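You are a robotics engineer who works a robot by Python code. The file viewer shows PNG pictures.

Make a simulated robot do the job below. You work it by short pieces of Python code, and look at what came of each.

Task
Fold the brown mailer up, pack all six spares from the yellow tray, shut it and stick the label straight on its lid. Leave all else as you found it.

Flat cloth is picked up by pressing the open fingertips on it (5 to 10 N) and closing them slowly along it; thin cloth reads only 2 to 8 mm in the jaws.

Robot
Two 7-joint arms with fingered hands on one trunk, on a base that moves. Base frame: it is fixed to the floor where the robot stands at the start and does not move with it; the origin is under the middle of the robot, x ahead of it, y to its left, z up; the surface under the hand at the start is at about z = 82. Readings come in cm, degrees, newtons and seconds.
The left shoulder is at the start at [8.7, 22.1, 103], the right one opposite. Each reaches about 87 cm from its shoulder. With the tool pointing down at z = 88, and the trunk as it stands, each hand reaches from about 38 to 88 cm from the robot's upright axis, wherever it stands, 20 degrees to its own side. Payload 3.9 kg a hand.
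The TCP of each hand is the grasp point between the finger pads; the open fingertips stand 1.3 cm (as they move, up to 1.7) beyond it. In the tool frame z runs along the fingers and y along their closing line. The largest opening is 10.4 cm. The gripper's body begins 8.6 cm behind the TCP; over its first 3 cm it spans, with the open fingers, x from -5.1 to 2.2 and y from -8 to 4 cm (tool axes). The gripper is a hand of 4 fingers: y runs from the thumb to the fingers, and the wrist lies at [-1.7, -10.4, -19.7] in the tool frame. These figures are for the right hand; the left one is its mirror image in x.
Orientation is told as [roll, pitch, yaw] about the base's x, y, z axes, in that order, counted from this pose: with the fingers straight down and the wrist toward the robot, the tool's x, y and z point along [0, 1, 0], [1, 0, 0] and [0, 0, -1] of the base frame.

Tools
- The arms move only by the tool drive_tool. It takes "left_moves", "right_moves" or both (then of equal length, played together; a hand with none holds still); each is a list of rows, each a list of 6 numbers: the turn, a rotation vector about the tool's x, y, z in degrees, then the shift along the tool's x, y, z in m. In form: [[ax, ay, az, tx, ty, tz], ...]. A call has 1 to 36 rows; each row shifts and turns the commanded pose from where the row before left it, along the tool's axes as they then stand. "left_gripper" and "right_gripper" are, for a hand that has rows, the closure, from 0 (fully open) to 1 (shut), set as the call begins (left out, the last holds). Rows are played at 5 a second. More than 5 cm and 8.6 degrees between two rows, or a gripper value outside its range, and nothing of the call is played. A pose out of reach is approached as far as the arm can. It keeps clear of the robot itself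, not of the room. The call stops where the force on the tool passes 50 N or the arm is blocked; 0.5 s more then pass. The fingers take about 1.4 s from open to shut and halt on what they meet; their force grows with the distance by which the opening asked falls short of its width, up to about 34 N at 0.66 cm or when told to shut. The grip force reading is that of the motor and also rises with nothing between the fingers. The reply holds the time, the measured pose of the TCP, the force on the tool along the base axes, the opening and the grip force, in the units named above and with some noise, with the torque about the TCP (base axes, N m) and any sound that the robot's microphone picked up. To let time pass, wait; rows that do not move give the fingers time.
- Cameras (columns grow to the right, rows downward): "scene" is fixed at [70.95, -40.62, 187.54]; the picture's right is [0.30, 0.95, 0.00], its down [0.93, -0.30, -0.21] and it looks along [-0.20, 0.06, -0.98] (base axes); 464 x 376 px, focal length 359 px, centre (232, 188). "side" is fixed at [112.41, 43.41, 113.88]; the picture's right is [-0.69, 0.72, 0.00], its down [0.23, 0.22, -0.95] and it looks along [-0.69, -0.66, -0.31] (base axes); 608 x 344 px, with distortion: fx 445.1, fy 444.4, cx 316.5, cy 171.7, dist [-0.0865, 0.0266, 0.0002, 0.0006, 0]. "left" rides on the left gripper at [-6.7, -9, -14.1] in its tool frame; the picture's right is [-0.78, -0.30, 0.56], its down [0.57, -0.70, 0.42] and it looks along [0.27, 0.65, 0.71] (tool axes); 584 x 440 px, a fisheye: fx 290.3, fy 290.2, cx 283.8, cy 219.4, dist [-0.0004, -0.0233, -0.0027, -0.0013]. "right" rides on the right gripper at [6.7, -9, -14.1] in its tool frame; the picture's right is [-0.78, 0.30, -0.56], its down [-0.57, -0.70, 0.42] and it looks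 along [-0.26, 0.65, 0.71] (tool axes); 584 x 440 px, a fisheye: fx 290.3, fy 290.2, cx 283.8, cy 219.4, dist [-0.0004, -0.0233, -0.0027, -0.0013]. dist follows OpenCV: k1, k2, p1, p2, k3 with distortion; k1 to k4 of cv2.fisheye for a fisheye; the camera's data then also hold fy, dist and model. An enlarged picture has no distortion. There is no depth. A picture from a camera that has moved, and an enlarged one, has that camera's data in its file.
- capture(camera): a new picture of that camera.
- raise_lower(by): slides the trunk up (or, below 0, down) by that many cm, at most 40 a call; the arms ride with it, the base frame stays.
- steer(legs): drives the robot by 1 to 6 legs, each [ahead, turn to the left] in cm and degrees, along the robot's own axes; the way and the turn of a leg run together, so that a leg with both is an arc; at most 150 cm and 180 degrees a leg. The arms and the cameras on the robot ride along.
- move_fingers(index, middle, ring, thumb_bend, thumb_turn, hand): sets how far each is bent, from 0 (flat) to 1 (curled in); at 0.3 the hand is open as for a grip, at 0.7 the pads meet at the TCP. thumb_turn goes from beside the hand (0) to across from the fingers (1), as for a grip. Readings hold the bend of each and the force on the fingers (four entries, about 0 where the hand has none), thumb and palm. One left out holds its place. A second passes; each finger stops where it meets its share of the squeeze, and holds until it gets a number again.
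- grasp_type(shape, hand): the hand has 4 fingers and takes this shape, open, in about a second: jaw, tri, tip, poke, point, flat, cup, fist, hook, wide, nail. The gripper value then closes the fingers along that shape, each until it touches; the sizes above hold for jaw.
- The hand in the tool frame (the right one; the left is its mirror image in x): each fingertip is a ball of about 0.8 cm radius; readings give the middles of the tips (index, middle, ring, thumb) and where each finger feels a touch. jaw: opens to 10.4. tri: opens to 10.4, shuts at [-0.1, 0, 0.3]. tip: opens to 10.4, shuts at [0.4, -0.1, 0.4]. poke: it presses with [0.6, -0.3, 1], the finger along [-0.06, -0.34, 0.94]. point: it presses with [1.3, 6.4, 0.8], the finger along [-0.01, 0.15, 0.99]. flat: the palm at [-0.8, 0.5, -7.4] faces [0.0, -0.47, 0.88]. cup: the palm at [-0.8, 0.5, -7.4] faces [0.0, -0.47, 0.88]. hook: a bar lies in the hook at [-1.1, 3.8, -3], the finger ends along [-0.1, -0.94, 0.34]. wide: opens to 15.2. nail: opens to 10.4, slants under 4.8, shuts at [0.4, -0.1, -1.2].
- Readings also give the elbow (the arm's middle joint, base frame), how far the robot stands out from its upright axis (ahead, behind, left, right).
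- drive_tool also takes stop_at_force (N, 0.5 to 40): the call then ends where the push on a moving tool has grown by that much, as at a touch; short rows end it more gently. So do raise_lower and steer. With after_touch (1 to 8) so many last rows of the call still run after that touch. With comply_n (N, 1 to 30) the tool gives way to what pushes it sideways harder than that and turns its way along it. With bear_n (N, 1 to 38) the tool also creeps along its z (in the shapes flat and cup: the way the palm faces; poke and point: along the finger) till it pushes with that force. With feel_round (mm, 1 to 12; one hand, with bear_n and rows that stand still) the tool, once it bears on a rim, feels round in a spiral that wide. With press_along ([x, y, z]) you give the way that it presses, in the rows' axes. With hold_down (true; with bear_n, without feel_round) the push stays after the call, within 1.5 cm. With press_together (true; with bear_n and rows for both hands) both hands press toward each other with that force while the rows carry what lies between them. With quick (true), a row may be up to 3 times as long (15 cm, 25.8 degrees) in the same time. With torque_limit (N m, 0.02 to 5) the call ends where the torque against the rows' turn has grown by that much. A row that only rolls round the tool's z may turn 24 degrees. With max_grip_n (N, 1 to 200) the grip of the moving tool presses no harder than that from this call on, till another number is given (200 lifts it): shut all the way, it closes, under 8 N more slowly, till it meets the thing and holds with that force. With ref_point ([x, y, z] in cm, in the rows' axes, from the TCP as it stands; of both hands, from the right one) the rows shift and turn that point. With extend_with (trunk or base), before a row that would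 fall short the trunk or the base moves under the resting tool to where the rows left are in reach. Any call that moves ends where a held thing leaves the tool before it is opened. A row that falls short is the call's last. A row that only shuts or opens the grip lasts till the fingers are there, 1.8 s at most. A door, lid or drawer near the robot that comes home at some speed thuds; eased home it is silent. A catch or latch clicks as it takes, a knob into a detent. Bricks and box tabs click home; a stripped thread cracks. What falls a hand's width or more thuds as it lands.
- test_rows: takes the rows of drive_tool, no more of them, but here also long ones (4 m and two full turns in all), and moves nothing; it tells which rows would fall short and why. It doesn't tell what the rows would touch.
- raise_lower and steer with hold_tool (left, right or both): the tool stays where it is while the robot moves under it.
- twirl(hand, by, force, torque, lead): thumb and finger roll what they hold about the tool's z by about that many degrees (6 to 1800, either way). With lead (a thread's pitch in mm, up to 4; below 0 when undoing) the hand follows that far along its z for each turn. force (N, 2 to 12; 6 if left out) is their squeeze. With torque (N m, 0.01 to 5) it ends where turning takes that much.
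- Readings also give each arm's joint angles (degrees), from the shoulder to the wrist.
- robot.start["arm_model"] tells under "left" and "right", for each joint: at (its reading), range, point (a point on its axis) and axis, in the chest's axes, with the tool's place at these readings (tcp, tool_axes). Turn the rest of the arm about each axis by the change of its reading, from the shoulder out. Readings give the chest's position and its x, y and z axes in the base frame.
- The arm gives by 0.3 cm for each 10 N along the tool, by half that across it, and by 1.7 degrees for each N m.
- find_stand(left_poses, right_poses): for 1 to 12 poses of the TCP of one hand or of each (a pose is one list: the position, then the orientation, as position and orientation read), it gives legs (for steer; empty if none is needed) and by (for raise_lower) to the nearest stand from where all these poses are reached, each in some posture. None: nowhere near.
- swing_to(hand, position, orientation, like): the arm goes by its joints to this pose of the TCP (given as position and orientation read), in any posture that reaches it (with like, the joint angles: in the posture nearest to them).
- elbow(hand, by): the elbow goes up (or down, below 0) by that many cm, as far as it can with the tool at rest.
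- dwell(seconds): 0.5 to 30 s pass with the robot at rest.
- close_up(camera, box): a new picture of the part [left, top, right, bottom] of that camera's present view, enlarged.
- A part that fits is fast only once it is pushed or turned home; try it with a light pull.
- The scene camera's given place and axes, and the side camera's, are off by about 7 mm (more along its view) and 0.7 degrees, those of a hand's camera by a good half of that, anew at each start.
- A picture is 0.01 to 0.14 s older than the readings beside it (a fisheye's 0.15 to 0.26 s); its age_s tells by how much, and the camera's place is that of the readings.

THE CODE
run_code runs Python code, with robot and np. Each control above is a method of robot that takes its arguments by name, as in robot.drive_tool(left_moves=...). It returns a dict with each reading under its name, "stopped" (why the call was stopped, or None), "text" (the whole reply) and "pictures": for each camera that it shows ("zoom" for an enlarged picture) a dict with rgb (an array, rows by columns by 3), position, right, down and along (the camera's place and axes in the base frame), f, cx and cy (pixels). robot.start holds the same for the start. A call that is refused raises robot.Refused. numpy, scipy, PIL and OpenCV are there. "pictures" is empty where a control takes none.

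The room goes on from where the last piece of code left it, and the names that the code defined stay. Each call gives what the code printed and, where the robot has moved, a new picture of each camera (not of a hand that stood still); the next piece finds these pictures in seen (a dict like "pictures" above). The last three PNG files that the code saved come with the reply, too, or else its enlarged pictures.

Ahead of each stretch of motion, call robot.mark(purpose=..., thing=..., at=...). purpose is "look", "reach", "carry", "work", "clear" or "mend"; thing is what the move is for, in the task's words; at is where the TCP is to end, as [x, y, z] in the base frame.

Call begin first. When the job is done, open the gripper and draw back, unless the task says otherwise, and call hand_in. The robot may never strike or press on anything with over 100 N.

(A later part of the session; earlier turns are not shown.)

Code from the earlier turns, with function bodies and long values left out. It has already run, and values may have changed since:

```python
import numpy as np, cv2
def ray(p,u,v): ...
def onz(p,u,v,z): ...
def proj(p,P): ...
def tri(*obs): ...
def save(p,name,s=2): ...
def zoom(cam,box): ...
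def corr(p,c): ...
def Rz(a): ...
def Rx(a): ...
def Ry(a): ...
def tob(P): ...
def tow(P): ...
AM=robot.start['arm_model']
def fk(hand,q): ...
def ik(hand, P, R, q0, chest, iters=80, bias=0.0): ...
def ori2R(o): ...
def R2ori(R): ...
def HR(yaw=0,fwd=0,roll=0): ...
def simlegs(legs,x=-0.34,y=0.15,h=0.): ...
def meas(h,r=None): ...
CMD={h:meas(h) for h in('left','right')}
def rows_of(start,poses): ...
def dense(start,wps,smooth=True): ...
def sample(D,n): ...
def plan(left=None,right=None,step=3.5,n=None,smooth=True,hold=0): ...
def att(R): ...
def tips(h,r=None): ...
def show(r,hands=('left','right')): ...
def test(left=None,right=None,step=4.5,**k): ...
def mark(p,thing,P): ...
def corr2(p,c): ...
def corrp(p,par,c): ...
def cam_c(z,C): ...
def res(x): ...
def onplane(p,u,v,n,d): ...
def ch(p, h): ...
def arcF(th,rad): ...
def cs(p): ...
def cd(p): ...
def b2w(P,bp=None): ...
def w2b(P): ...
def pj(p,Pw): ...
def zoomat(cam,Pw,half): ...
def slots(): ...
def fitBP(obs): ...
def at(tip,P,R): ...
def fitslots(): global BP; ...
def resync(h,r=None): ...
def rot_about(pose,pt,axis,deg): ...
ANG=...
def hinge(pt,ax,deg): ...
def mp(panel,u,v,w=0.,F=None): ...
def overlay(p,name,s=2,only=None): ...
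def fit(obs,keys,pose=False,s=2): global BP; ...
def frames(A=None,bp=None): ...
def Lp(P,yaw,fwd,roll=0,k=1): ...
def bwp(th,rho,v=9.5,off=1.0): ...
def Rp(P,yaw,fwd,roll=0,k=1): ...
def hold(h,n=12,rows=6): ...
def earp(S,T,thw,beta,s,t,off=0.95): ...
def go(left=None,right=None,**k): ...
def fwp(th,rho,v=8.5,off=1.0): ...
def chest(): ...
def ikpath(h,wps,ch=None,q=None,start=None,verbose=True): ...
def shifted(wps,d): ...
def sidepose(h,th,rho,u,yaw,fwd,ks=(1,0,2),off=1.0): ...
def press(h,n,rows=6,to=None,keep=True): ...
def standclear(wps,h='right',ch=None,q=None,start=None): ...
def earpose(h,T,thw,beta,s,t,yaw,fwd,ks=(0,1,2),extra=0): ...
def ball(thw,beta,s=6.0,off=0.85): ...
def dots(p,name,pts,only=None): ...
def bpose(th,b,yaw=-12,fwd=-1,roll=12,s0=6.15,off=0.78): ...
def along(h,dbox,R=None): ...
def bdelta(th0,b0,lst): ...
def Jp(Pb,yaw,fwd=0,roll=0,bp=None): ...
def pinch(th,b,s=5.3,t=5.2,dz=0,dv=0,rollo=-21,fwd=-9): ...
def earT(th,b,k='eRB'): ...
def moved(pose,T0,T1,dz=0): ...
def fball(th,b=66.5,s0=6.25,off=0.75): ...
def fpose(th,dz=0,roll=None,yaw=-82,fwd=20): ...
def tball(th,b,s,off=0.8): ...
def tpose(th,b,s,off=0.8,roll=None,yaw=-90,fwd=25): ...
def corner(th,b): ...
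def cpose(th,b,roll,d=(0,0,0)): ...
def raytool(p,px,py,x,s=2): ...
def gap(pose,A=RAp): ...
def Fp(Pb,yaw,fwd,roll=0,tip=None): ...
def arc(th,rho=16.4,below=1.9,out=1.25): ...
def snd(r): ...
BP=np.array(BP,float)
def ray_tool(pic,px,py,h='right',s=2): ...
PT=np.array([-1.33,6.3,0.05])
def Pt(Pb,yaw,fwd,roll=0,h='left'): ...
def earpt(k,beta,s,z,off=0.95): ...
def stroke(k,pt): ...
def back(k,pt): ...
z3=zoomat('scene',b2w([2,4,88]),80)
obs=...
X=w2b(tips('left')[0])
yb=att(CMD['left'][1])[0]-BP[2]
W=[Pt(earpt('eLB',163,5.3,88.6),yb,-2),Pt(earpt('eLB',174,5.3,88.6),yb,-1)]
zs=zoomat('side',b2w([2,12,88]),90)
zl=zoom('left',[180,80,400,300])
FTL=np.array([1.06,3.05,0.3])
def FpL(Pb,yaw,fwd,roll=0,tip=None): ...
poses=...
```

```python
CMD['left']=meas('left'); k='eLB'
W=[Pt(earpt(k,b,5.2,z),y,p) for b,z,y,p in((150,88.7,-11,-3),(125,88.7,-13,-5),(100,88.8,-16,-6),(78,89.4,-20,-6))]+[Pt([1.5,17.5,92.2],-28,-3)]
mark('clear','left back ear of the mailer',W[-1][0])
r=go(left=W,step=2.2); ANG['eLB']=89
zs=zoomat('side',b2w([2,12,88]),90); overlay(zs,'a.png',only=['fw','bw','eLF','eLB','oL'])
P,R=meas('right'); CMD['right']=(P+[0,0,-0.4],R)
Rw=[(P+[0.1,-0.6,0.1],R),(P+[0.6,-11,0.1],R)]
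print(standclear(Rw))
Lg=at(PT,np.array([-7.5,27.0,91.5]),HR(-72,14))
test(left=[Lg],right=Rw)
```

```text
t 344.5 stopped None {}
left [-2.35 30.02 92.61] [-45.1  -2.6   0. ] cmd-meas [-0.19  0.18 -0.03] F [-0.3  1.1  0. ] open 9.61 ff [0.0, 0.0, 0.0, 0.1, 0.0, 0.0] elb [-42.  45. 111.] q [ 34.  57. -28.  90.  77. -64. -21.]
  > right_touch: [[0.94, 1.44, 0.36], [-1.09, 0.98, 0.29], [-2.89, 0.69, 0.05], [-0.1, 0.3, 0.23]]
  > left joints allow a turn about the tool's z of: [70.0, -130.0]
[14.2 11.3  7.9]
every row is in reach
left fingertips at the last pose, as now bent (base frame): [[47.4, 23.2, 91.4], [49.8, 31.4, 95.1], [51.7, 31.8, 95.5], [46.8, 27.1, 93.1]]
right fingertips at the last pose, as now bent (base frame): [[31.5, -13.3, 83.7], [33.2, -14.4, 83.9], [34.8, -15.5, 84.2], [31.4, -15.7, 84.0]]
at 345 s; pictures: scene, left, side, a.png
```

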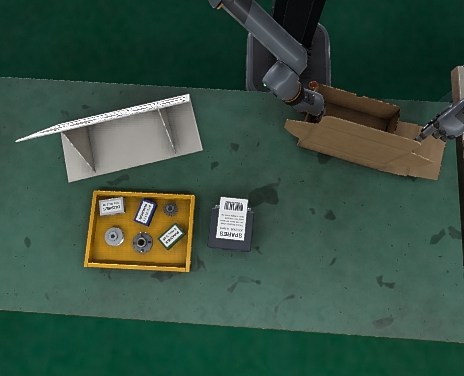

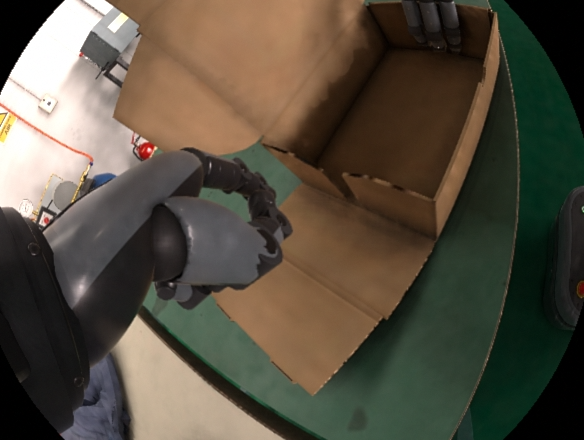

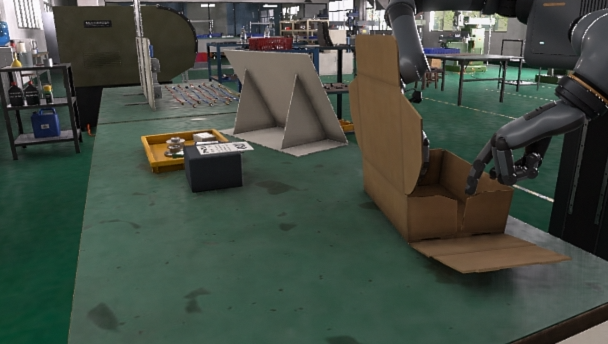

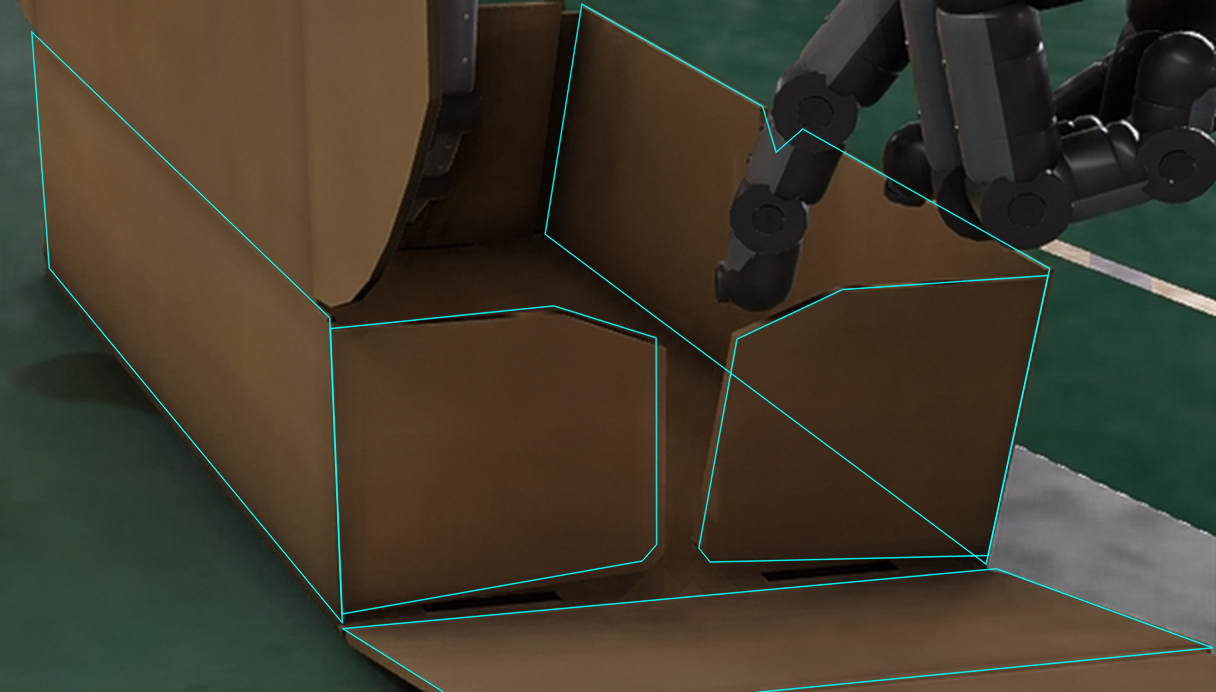

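```python
Lg=at(PT,np.array([-7.0,28.0,91.3]),HR(-74,14))
mark('carry','mailer',Rw[-1][0])
r=go(left=[Lg],right=Rw,step=1.6)
CMD['right']=meas('right')
r=hold('right',14,5)
BP=np.array([-7.3,-2.0,-10.])
z3=zoomat('scene',b2w([2,6,88]),85); save(z3,'b.png')
zs=zoomat('side',b2w([2,14,88]),100); save(zs,'a.png')
```

```text
t 348.1 stopped None {}
left [-7.27 34.22 89.58] [-73.8  14.5   0.4] cmd-meas [-0.14  0.03  0.24] F [-0.4 -0.3 -0.2] open 9.61 ff [0.0, 0.0, 0.0, 0.0, 0.0, 0.0] elb [-45.  46. 109.] q [ 26.  55. -14.  76. 106. -77. -72.]
right [-10.33 -14.73  84.47] [84.3  0.  -2.9] cmd-meas [0.02 0.15 0.  ] F [0.4 1.8 4.9] open 0.89 ff [9.9, 6.9, 3.7, 0.1, 18.8, 0.0] elb [-37. -41. 122.] q [ 72.  62. -91.  94. 122. -37. -62.]
  > right_touch: [[0.87, 1.43, 0.36], [-1.13, 1.14, 0.39], [-3.01, 0.94, 0.25], [-0.16, 0.3, 0.11]]
  > left joints allow a turn about the tool's z of: [110.0, -220.0]
  > right joints allow a turn about the tool's z of: [20.0, -140.0]
t 349.3 stopped None {}
right [-10.31 -14.74  84.42] [84.3  0.2 -3.2] cmd-meas [0. 0. 0.] F [ 0.4  0.6 13.1] open 0.85 ff [9.6, 6.8, 3.8, 0.1, 19.3, 0.0] elb [-37. -40. 122.] q [ 71.  62. -91.  94. 122. -37. -62.]
  > left_mean force: [-0.15, 0.25, -0.04]
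  > right_mean force: [-0.2, 0.97, 11.46]
  > right_touch: [[0.84, 1.39, 0.38], [-1.06, 1.22, 0.46], [-3.04, 1.04, 0.19], [-0.16, 0.28, 0.17]]
  > right joints allow a turn about the tool's z of: [20.0, -140.0]
at 349 s; pictures: scene, right, left, side, b.png, a.png
```

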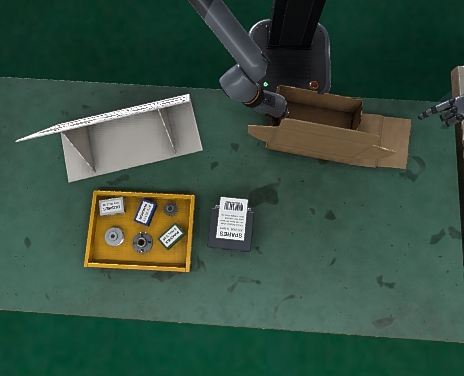

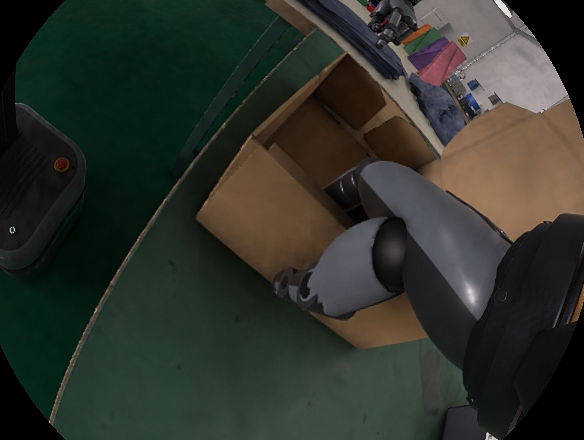

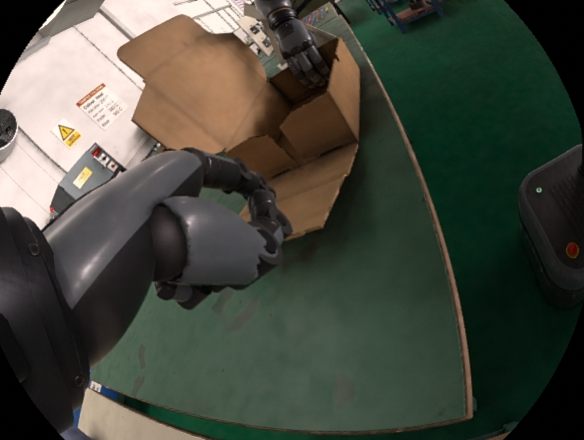

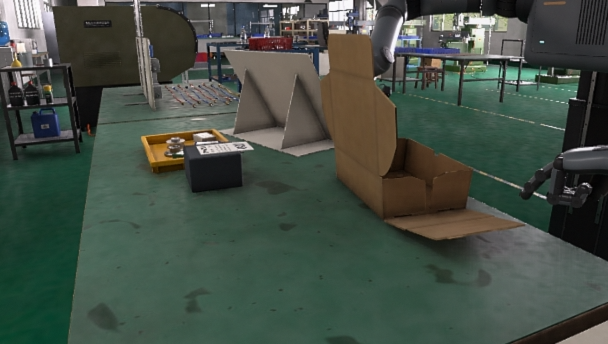

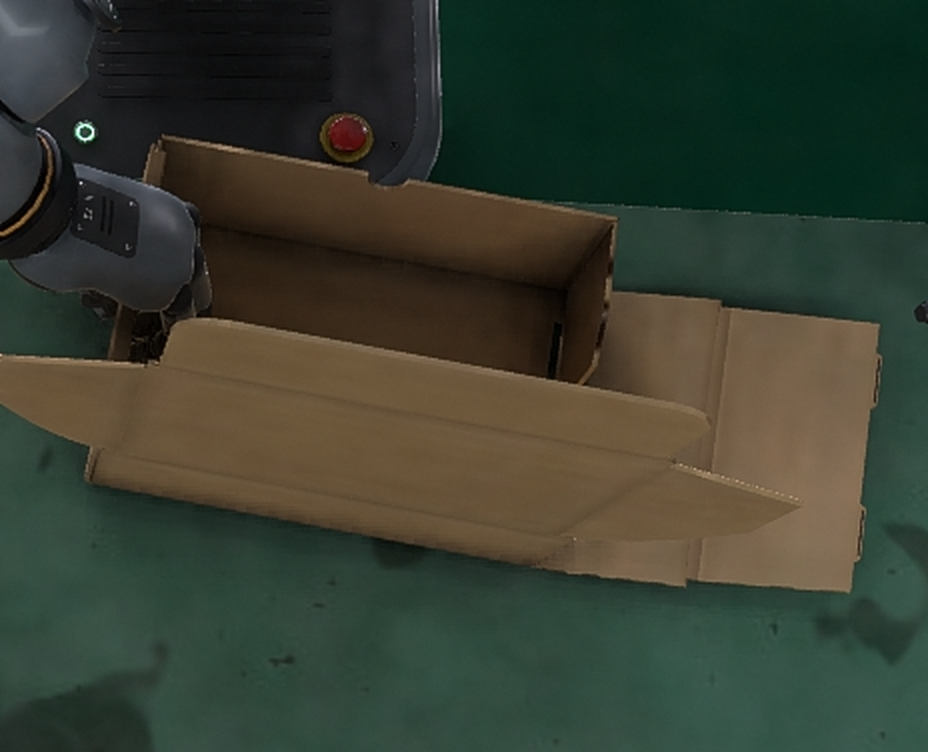

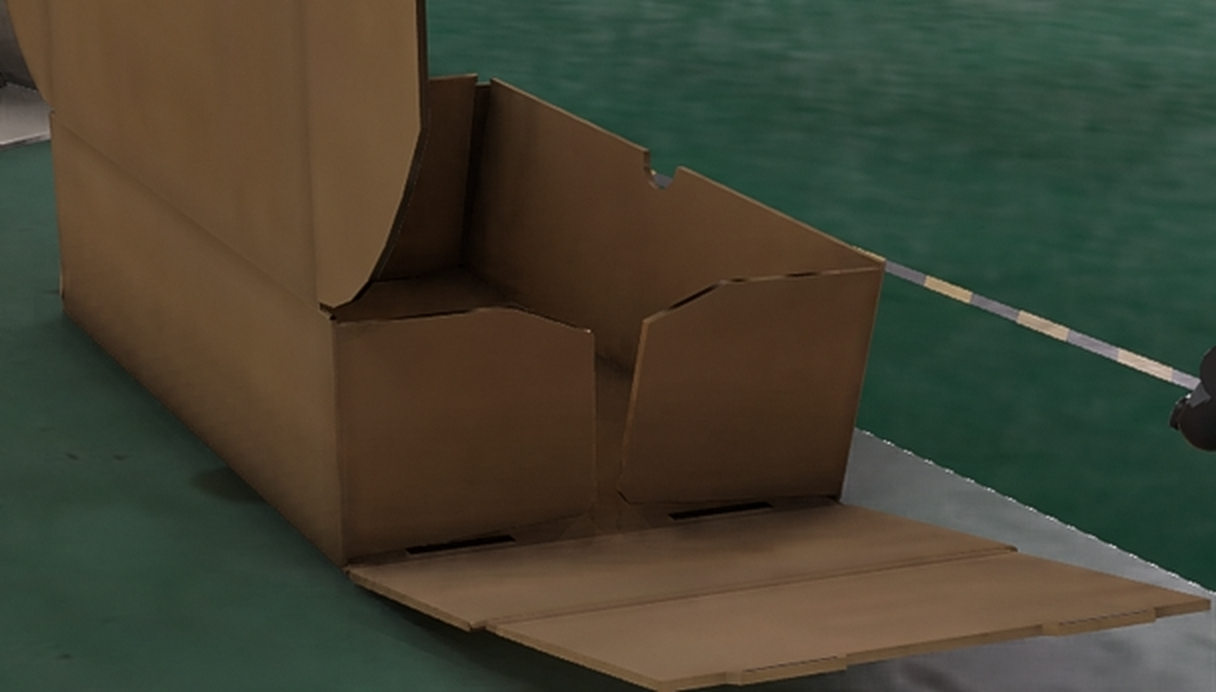

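```python
obs=[(zs,884,262,'fw',-16.33,12.57),(zs,840,500,'fw',-8.48,12.57),(zs,493,80,'fw',-16.33,-12.57),(zs,644,322,'eLF',-14.55,20.57),(zs,592,332,'eLB',14.55,20.57),(zs,1016,550,'oL',-8.58,20.9),(zs,472,627,'oL',8.58,20.9),(zs,1210,604,'iL',-7.85,29.27),(zs,670,687,'iL',7.85,29.27),(zs,334,322,'bw',16.2,12.57),(zs,346,568,'bw',8.48,12.57),
(z3,163,137,'fw',-16.33,-12.57),(z3,616,218,'fw',-16.33,12.57),(z3,88,482,'oR',8.58,-12.85),(z3,686,585,'oL',8.58,20.9),(z3,721,301,'oL',-8.58,20.9),(z3,878,325,'iL',-7.85,29.27),(z3,850,592,'iL',7.85,29.27),(z3,801,505,'dL',29.73,18.74),(z3,674,462,'lid',32.95,11.84)]
fit(obs,['fw','bw','eLB','eLF','oL'],pose=True)
overlay(zs,'a.png'); overlay(z3,'b.png')
print(w2b(mp('iL',-2,29.27,-0.15)), w2b(tips('left')[0]), att(meas('left')[1])-[BP[2],0,0])
```

```text
{'fw': 85.5, 'bw': 84.3, 'eLB': 84.6, 'eLF': 89.6, 'oL': 12.7} [ -6.27  -1.93 -10.86] res [-0.09 -0.07 -0.06 -0.04 -0.05 -0.17  0.01 -0.01  0.02 -0.03  0.03 -0.11 -0.   -0.11  0.05  0.09 -0.13  0.07 -0.1   0.01 -0.07 -0.12 -0.1  -0.14
  0.11  0.01 -0.12 -0.07 -0.01 -0.02 -0.01 -0.08  0.04  0.01  0.04 -0.03  0.15  0.06  0.24 -0.03]
[-2.   28.9  85.61] [-6.46 29.21 91.18] [-62.94  14.5    0.39]
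at 349 s; pictures: a.png, b.png
```

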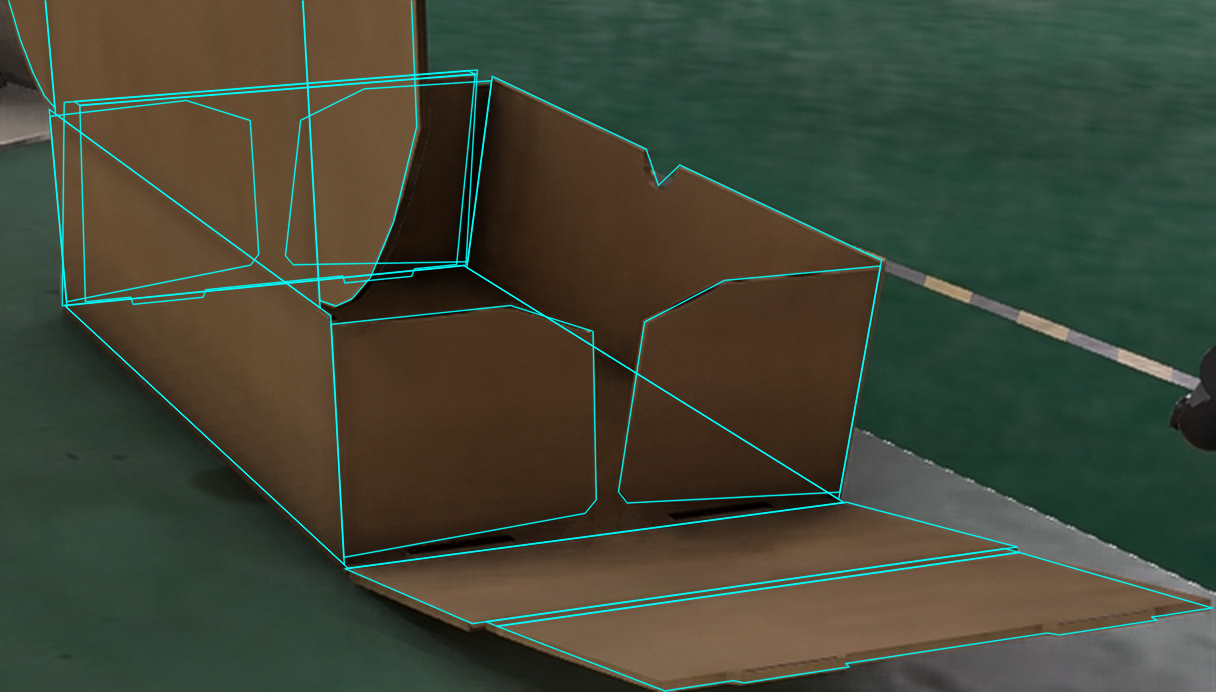

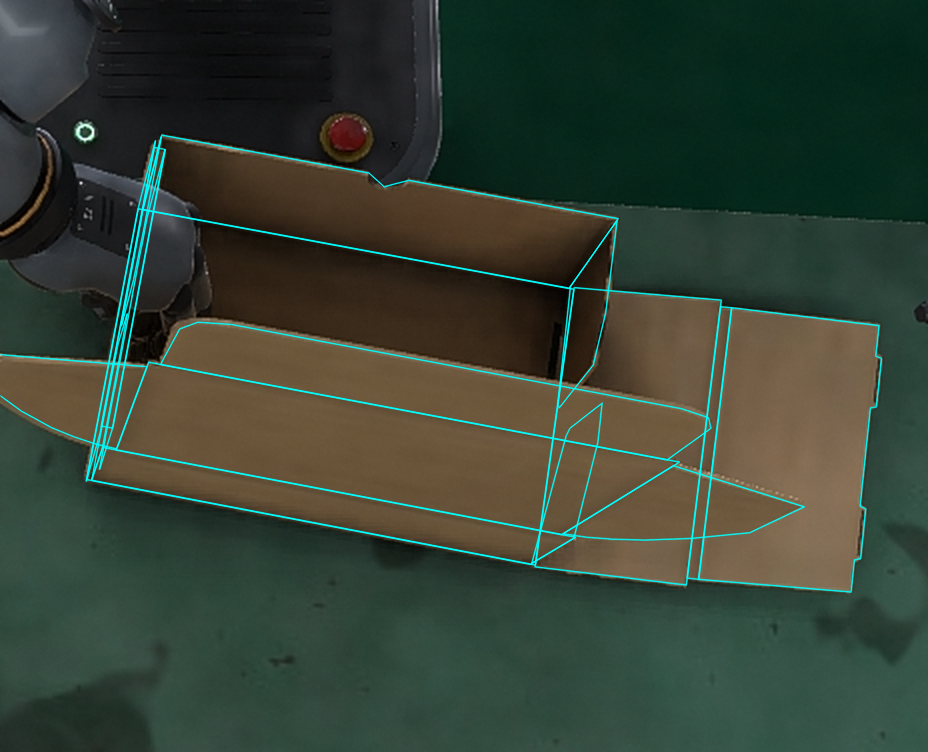

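```python
CMD['left']=meas('left')
A1=[Pt([-4.6,31.2,87.2],-63,17),Pt([-3.9,30.6,83.5],-64,19)]
def lift(th,dv,dz,rho=16.7):
    t=np.radians(th); return np.array([12.85+rho*np.cos(t)+dv,82.15+rho*np.sin(t)+dz])
A2=[Pt([-3.9,28.7,83.4],-64,19),Pt([-3.8,*lift(22,-0.6,-2.6)],-66,19),Pt([-3.5,*lift(35,-0.6,-2.6)],-70,19),Pt([-3.0,*lift(48,-0.5,-2.6)],-75,19),Pt([-2.5,*lift(62,-0.3,-2.7)],-80,18)]
test(left=A1+A2)
mark('reach','left side flap of the mailer',A1[-1][0])
r=go(left=A1,step=2.5); print(np.round([w2b(t) for t in tips('left')],2))
zs=zoomat('side',b2w([-2,27,86]),60); dots(zs,'a.png',[tips('left')[0]],only=['oL','iL'])
```

```text
every row is in reach
left fingertips at the last pose, as now bent (base frame): [[47.3, 14.4, 94.3], [52.4, 21.5, 97.5], [54.3, 21.3, 97.8], [48.1, 18.3, 95.8]]
t 351.2 stopped None {}
left [-4.5  34.92 81.36] [-75.   19.1  -0.4] cmd-meas [-0.11  0.05  0.14] F [ 0.8  1.1 -0.6] open 9.61 ff [0.1, 0.0, 0.0, 0.0, 0.0, 0.0] elb [-38.  39. 108.] q [ 40.  42. -16.  40. 104. -82. -94.]
  > right_touch: [[0.87, 1.29, 0.45], [-1.12, 1.04, 0.33], [-3.02, 1.0, 0.13], [-0.18, 0.28, 0.19]]
  > left joints allow a turn about the tool's z of: [0.0, -220.0]
[[-3.79 30.6  83.43]
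 [-5.31 39.31 86.45]
 [-3.68 40.47 86.8 ]
 [-5.98 33.91 84.9 ]]
at 351 s; pictures: scene, left, side, a.png
```

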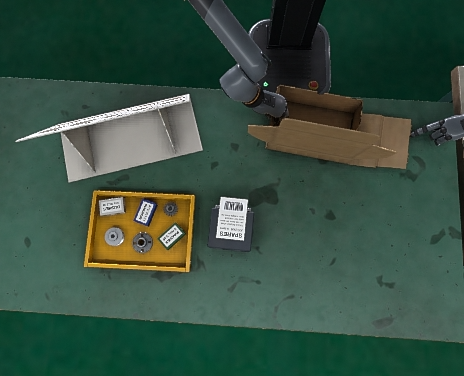

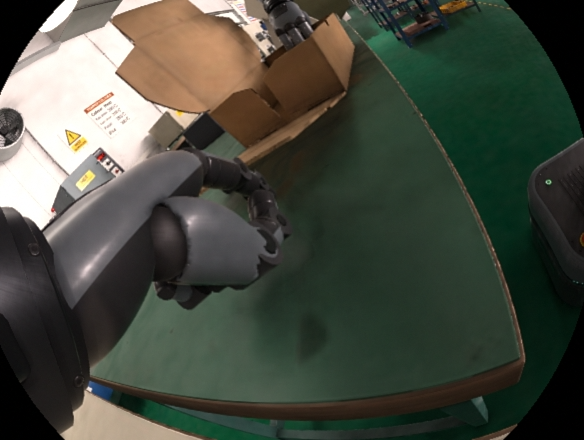

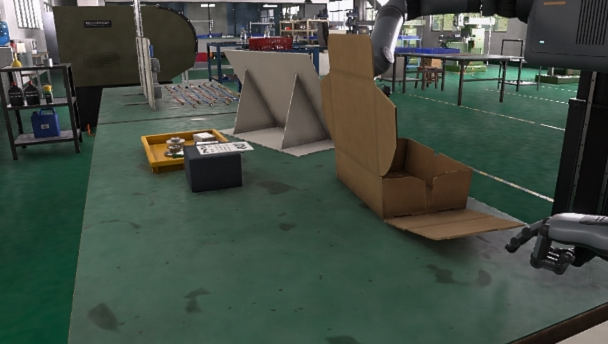

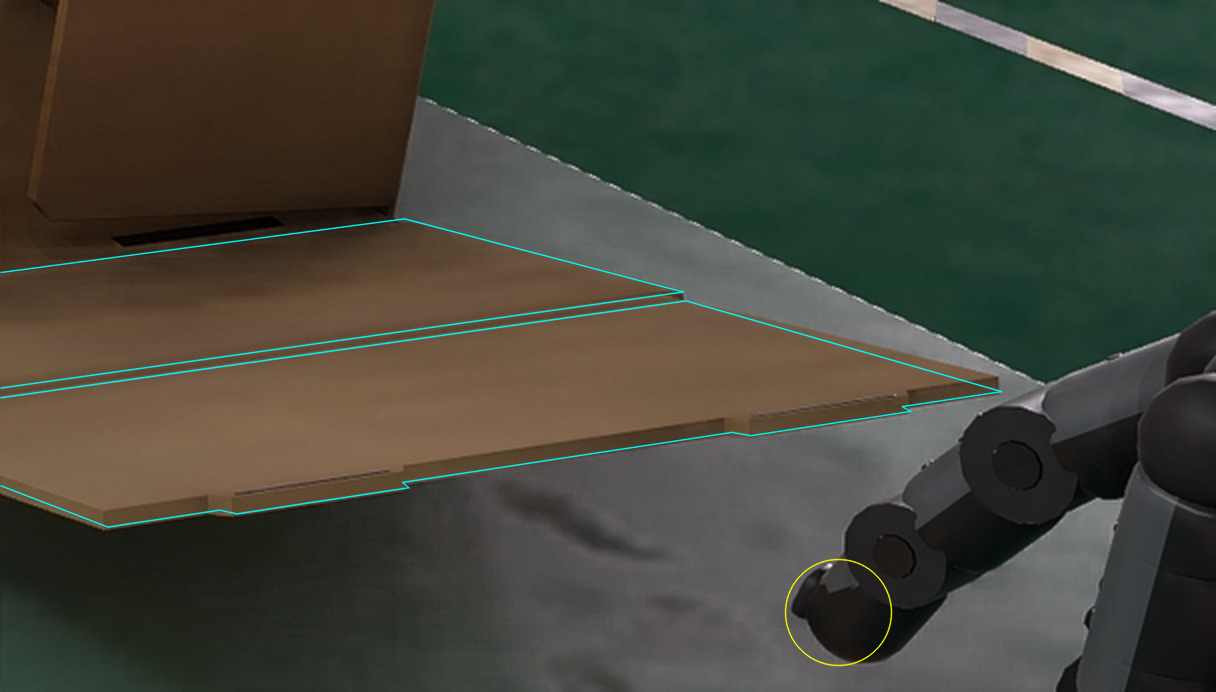

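```python
A2=[Pt([-3.7,28.0,83.6],-65,19),Pt([-3.6,*lift(22,-1.5,-2.3)],-67,18),Pt([-3.4,*lift(35,-1.3,-2.4)],-71,18),Pt([-3.0,*lift(48,-1.0,-2.6)],-76,18),Pt([-2.5,*lift(62,-0.4,-2.8)],-81,18)]
mark('work','left side flap of the mailer',A2[-1][0])
r=go(left=A2,step=1.5,stop_at_force=6); print(np.round([w2b(t) for t in tips('left')],2))
ANG['oL']=62
zs=zoomat('side',b2w([0,16,90]),100); dots(zs,'a.png',[tips('left')[0]],only=['oL','iL','fw','bw'])
z3=zoomat('scene',b2w([2,6,88]),85); overlay(z3,'b.png')
```

```text
t 358.2 stopped None {}
left [-3.06 24.36 92.33] [-91.8  18.   -0.1] cmd-meas [-0.32  0.07 -0.13] F [-0.2  1.7 -0.3] open 9.61 ff [0.5, 0.1, 0.0, 0.1, 0.1, 0.0] elb [-36.  38. 110.] q [ 47.  42. -22.  57. 105. -90. -82.]
  > left_touch: [[-1.35, 6.92, -1.73], -, -, -]
  > right_touch: [[0.86, 1.36, 0.36], [-1.11, 1.14, 0.36], [-3.0, 0.98, 0.07], [-0.02, 0.35, 0.23]]
  > left joints allow a turn about the tool's z of: [20.0, -250.0]
[[-2.16 20.3  94.28]
 [-1.11 29.02 97.47]
 [ 0.78 29.65 97.84]
 [-3.31 24.08 95.82]]
at 358 s; pictures: scene, left, side, a.png, b.png
```

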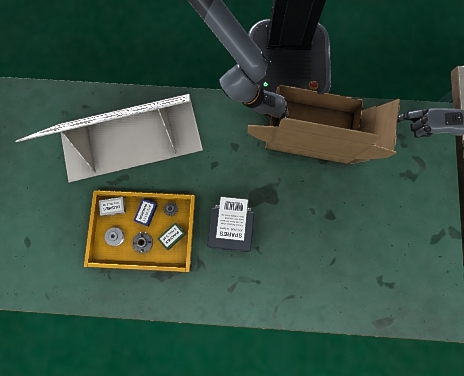

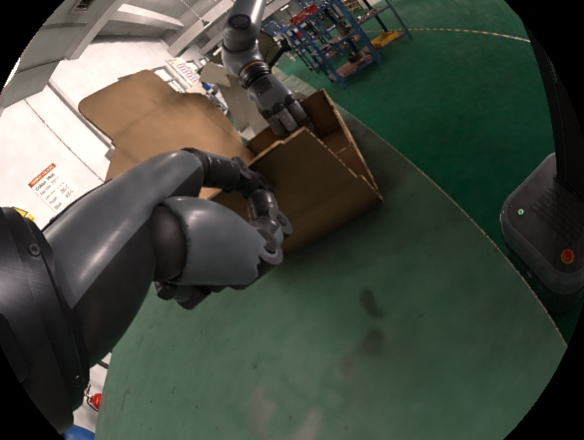

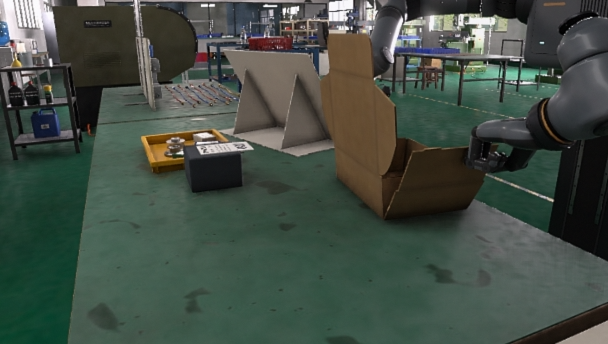

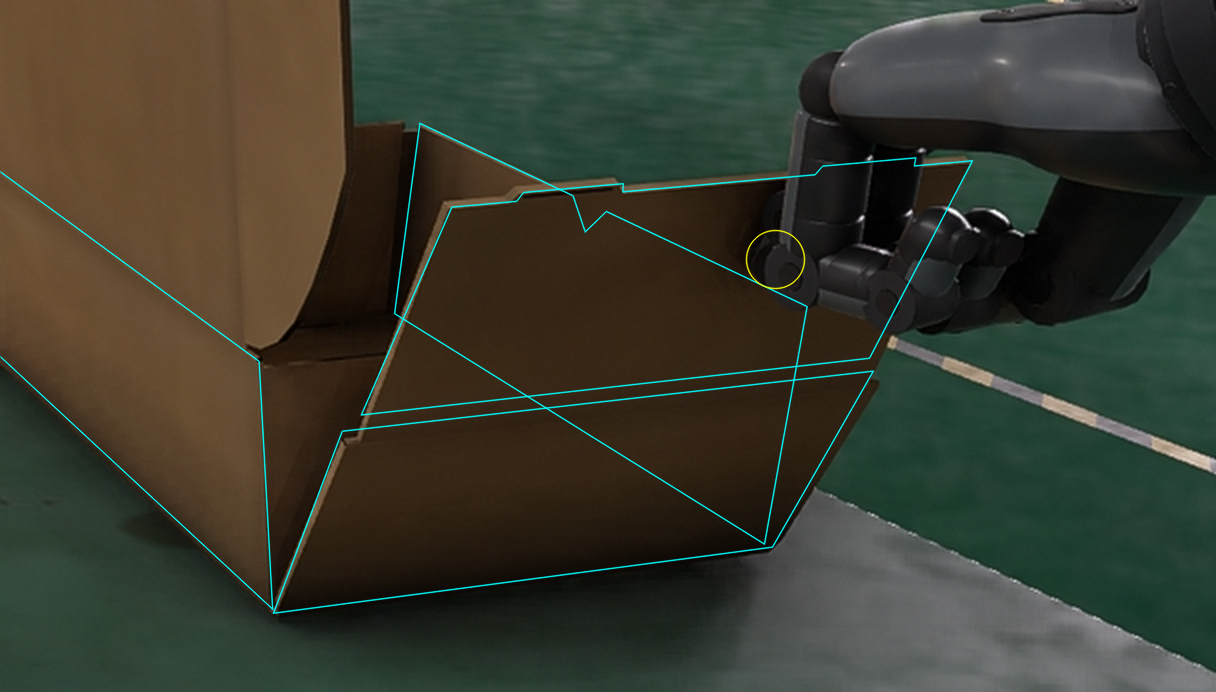

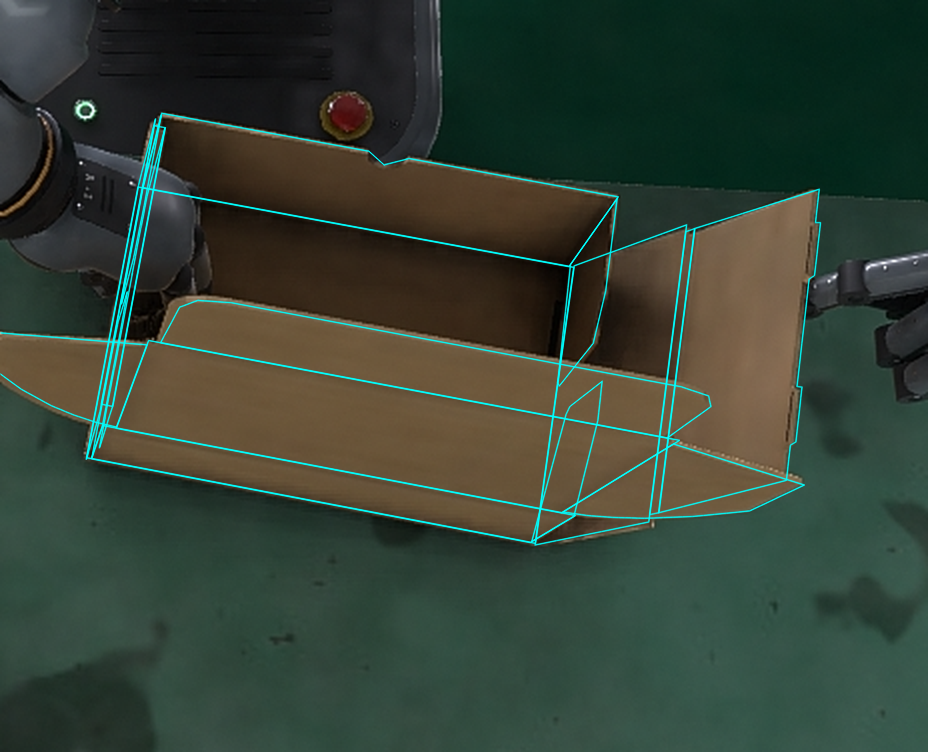

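```python
print(AM['left']['range'])
r=robot.grasp_type(shape='jaw',hand='left'); LAST=r; show(r,['left']); CMD['left']=meas('left')
print(r['left_fingertips'])
def arcL(th,rho=16.4,below=1.9,out=1.25):
    t=np.radians(th); return [0,12.85+rho*np.cos(t)+out,82.15+rho*np.sin(t)-below]
B=[FpL(arcL(66,out=1.8,below=2.6),-83,17),FpL(arcL(78,below=2.7,out=1.4),-86,17),FpL([0,14.5,95.3],-88,18)]
Cw=[FpL([0,11.8,94.9],-89,18),FpL([0,9.7,93.6],-90,18),FpL([0,8.9,91.6],-90,18),FpL([0,8.35,89.5],-90,17),FpL([0,8.5,86.2],-90,14)]
test(left=B+Cw); ikpath('left',B+Cw)
```

```text
[[-66.0, 170.0], [-23.0, 147.0], [-147.0, 147.0], [2.0, 144.0], [-164.0, 164.0], [-115.0, 115.0], [-172.0, 172.0]]
t 359.1 stopped None {}
left [-3.06 24.36 92.32] [-91.8  18.1  -0.2] cmd-meas [-0.32  0.07 -0.12] F [-0.5  0.5 -0.5] open 9.62 ff [0.0, 0.5, 0.1, 0.0, 0.1, 0.0] elb [-36.  38. 110.] q [ 47.  42. -22.  57. 105. -90. -82.]
  > left_touch: [-, [1.01, 7.07, -2.27], -, -]
  > right_touch: [[0.89, 1.38, 0.41], [-1.12, 1.06, 0.39], [-2.97, 1.03, 0.15], [-0.13, 0.22, 0.24]]
[[-1.17, 5.79, 0.27], [1.1, 5.69, 0.49], [3.34, 5.18, 0.22], [-0.07, -5.59, 0.15]]
every row is in reach
left fingertips at the last pose, as now bent (base frame): [[40.1, 1.8, 86.8], [42.1, 0.6, 86.6], [44.3, 0.0, 86.9], [46.6, 11.2, 84.1]]
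   [ 48.  38. -25.  66. 104. -89. -75.] 0.0 [-35.  36. 110.]
   [ 47.  30. -30.  64. 100. -83. -77.] 0.0 [-35.  33. 108.]
at 359 s; pictures: scene, left, side
```

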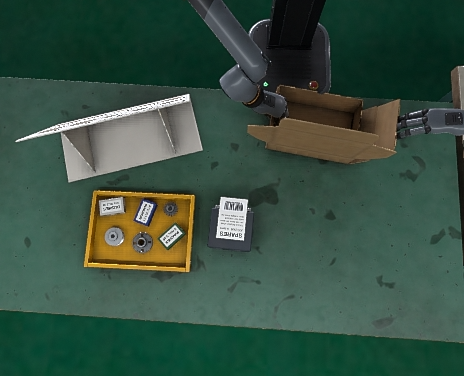

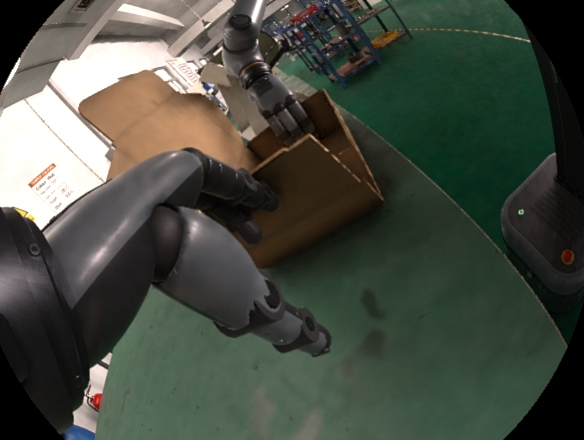

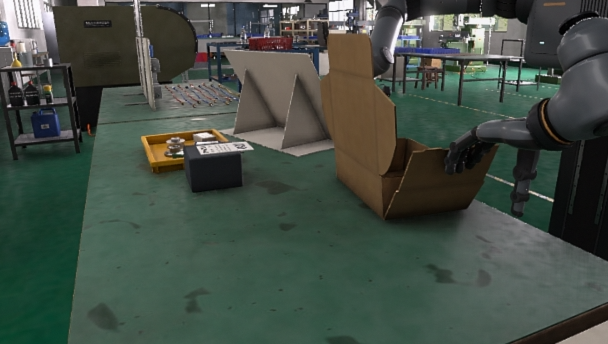

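```python
mark('work','left side flap of the mailer',B[-1][0])
r=go(left=B,step=1.3,lg=0.56,max_grip_n=20,stop_at_force=6)
print(r['left_fingertips']); print(np.round([w2b(t) for t in tips('left')],2))
ANG['oL']=89;ANG['rL']=6
zs=zoomat('side',b2w([0,12,90]),100); overlay(zs,'a.png',only=['oL','iL','fw','bw'])
z3=zoomat('scene',b2w([2,6,88]),75); save(z3,'b.png')
```

```text
t 363.5 stopped None {}
left [-4.21 15.39 94.55] [-98.8  17.8  -0.2] cmd-meas [0.09 0.04 0.09] F [-0.2  0.3 -0.7] open 4.54 ff [0.1, 0.8, 0.0, 0.1, 0.1, 0.0] elb [-34.  36. 110.] q [ 49.  38. -26.  66. 104. -89. -75.]
  > left_touch: [-, [1.1, 5.1, -0.26], -, -]
  > right_touch: [[0.91, 1.36, 0.45], [-1.05, 1.08, 0.4], [-3.01, 1.06, 0.08], [-0.06, 0.27, 0.25]]
  > left joints allow a turn about the tool's z of: [40.0, -230.0]
[[-1.04, 3.08, 0.39], [1.08, 3.01, 0.42], [3.15, 3.08, -0.02], [-0.03, -3.2, 0.28]]
[[-2.17 14.31 95.12]
 [-0.05 14.44 95.07]
 [ 2.02 14.59 95.5 ]
 [-1.38 20.35 93.31]]
at 364 s; pictures: scene, left, side, a.png, b.png
```

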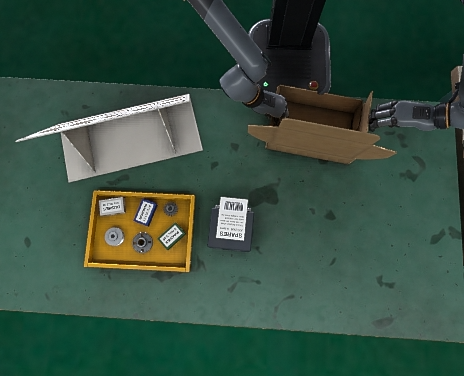

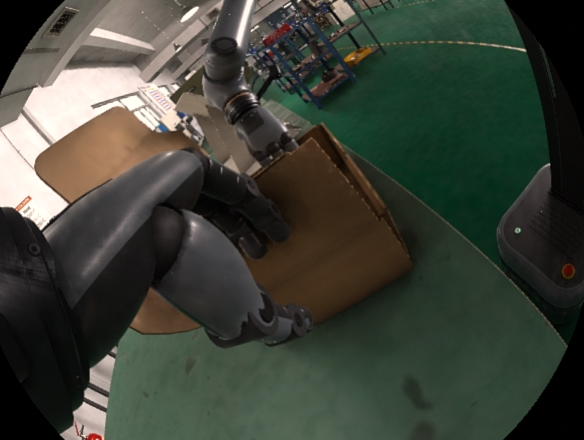

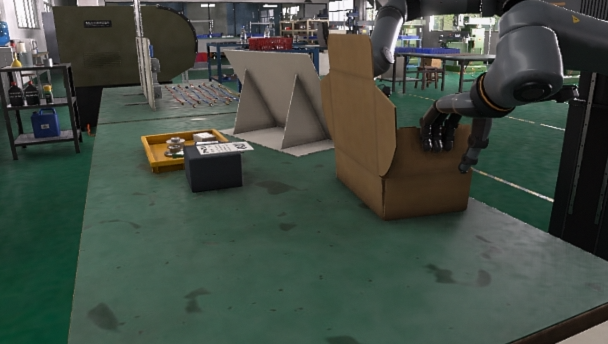

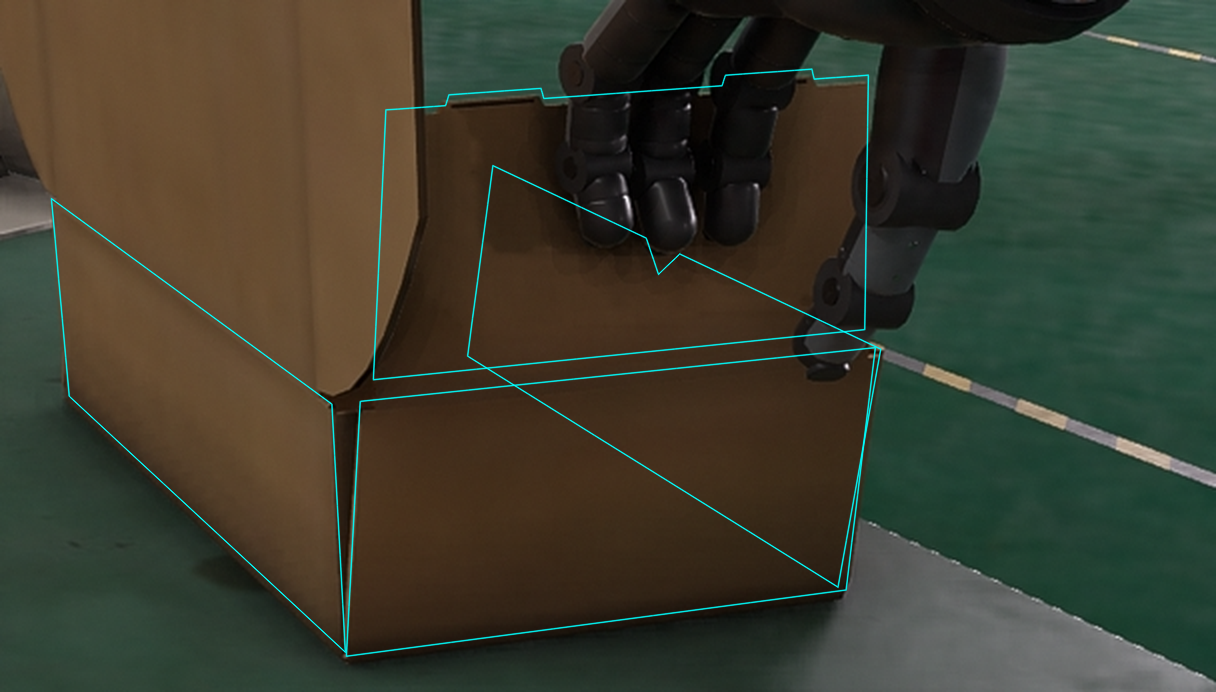

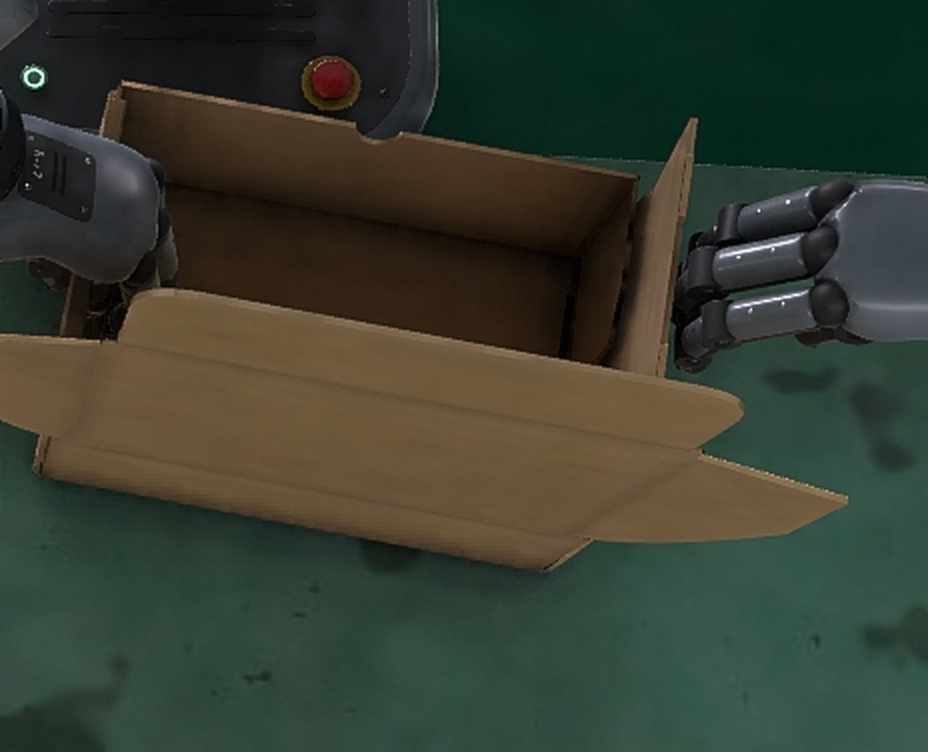

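```python
mark('work','left inner wall of the mailer',Cw[-1][0])
r=go(left=Cw,step=1.2,stop_at_force=10)
print(r['left_fingertips']); print(np.round([w2b(t) for t in tips('left')],2))
ANG['oL']=90;ANG['rL']=65;ANG['iL']=80
zs=zoomat('side',b2w([0,12,90]),100); overlay(zs,'a.png',only=['oL','fw','bw'])
z3=zoomat('scene',b2w([2,6,88]),75); save(z3,'b.png')
zr=zoom('right',[260,20,460,220]); save(zr,'c.png')
```

```text
t 369.1 stopped None {}
left [-5.27  9.52 85.82] [-101.1   14.3    0.1] cmd-meas [ 0.12  0.08 -0.07] F [-1.1 -1.3  1.6] open 4.62 ff [1.3, 0.9, 0.1, 0.0, 0.0, 0.0] elb [-34.  32. 107.] q [ 47.  28. -32.  61.  97. -82. -80.]
  > left_touch: [[-1.05, 2.45, 0.59], [1.11, 2.43, 0.62], -, -]
  > right_touch: [[0.94, 1.3, 0.41], [-1.08, 1.17, 0.35], [-3.01, 0.99, 0.17], [-0.13, 0.32, 0.11]]
  > left joints allow a turn about the tool's z of: [30.0, -230.0]
[[-1.08, 2.99, 0.44], [1.15, 3.15, 0.38], [3.15, 3.08, -0.02], [-0.03, -3.2, 0.28]]
[[-2.26  8.43 86.13]
 [-0.03  8.28 86.23]
 [ 1.97  8.44 86.61]
 [-1.18 14.47 84.76]]
at 369 s; pictures: scene, left, side, a.png, b.png, c.png
```

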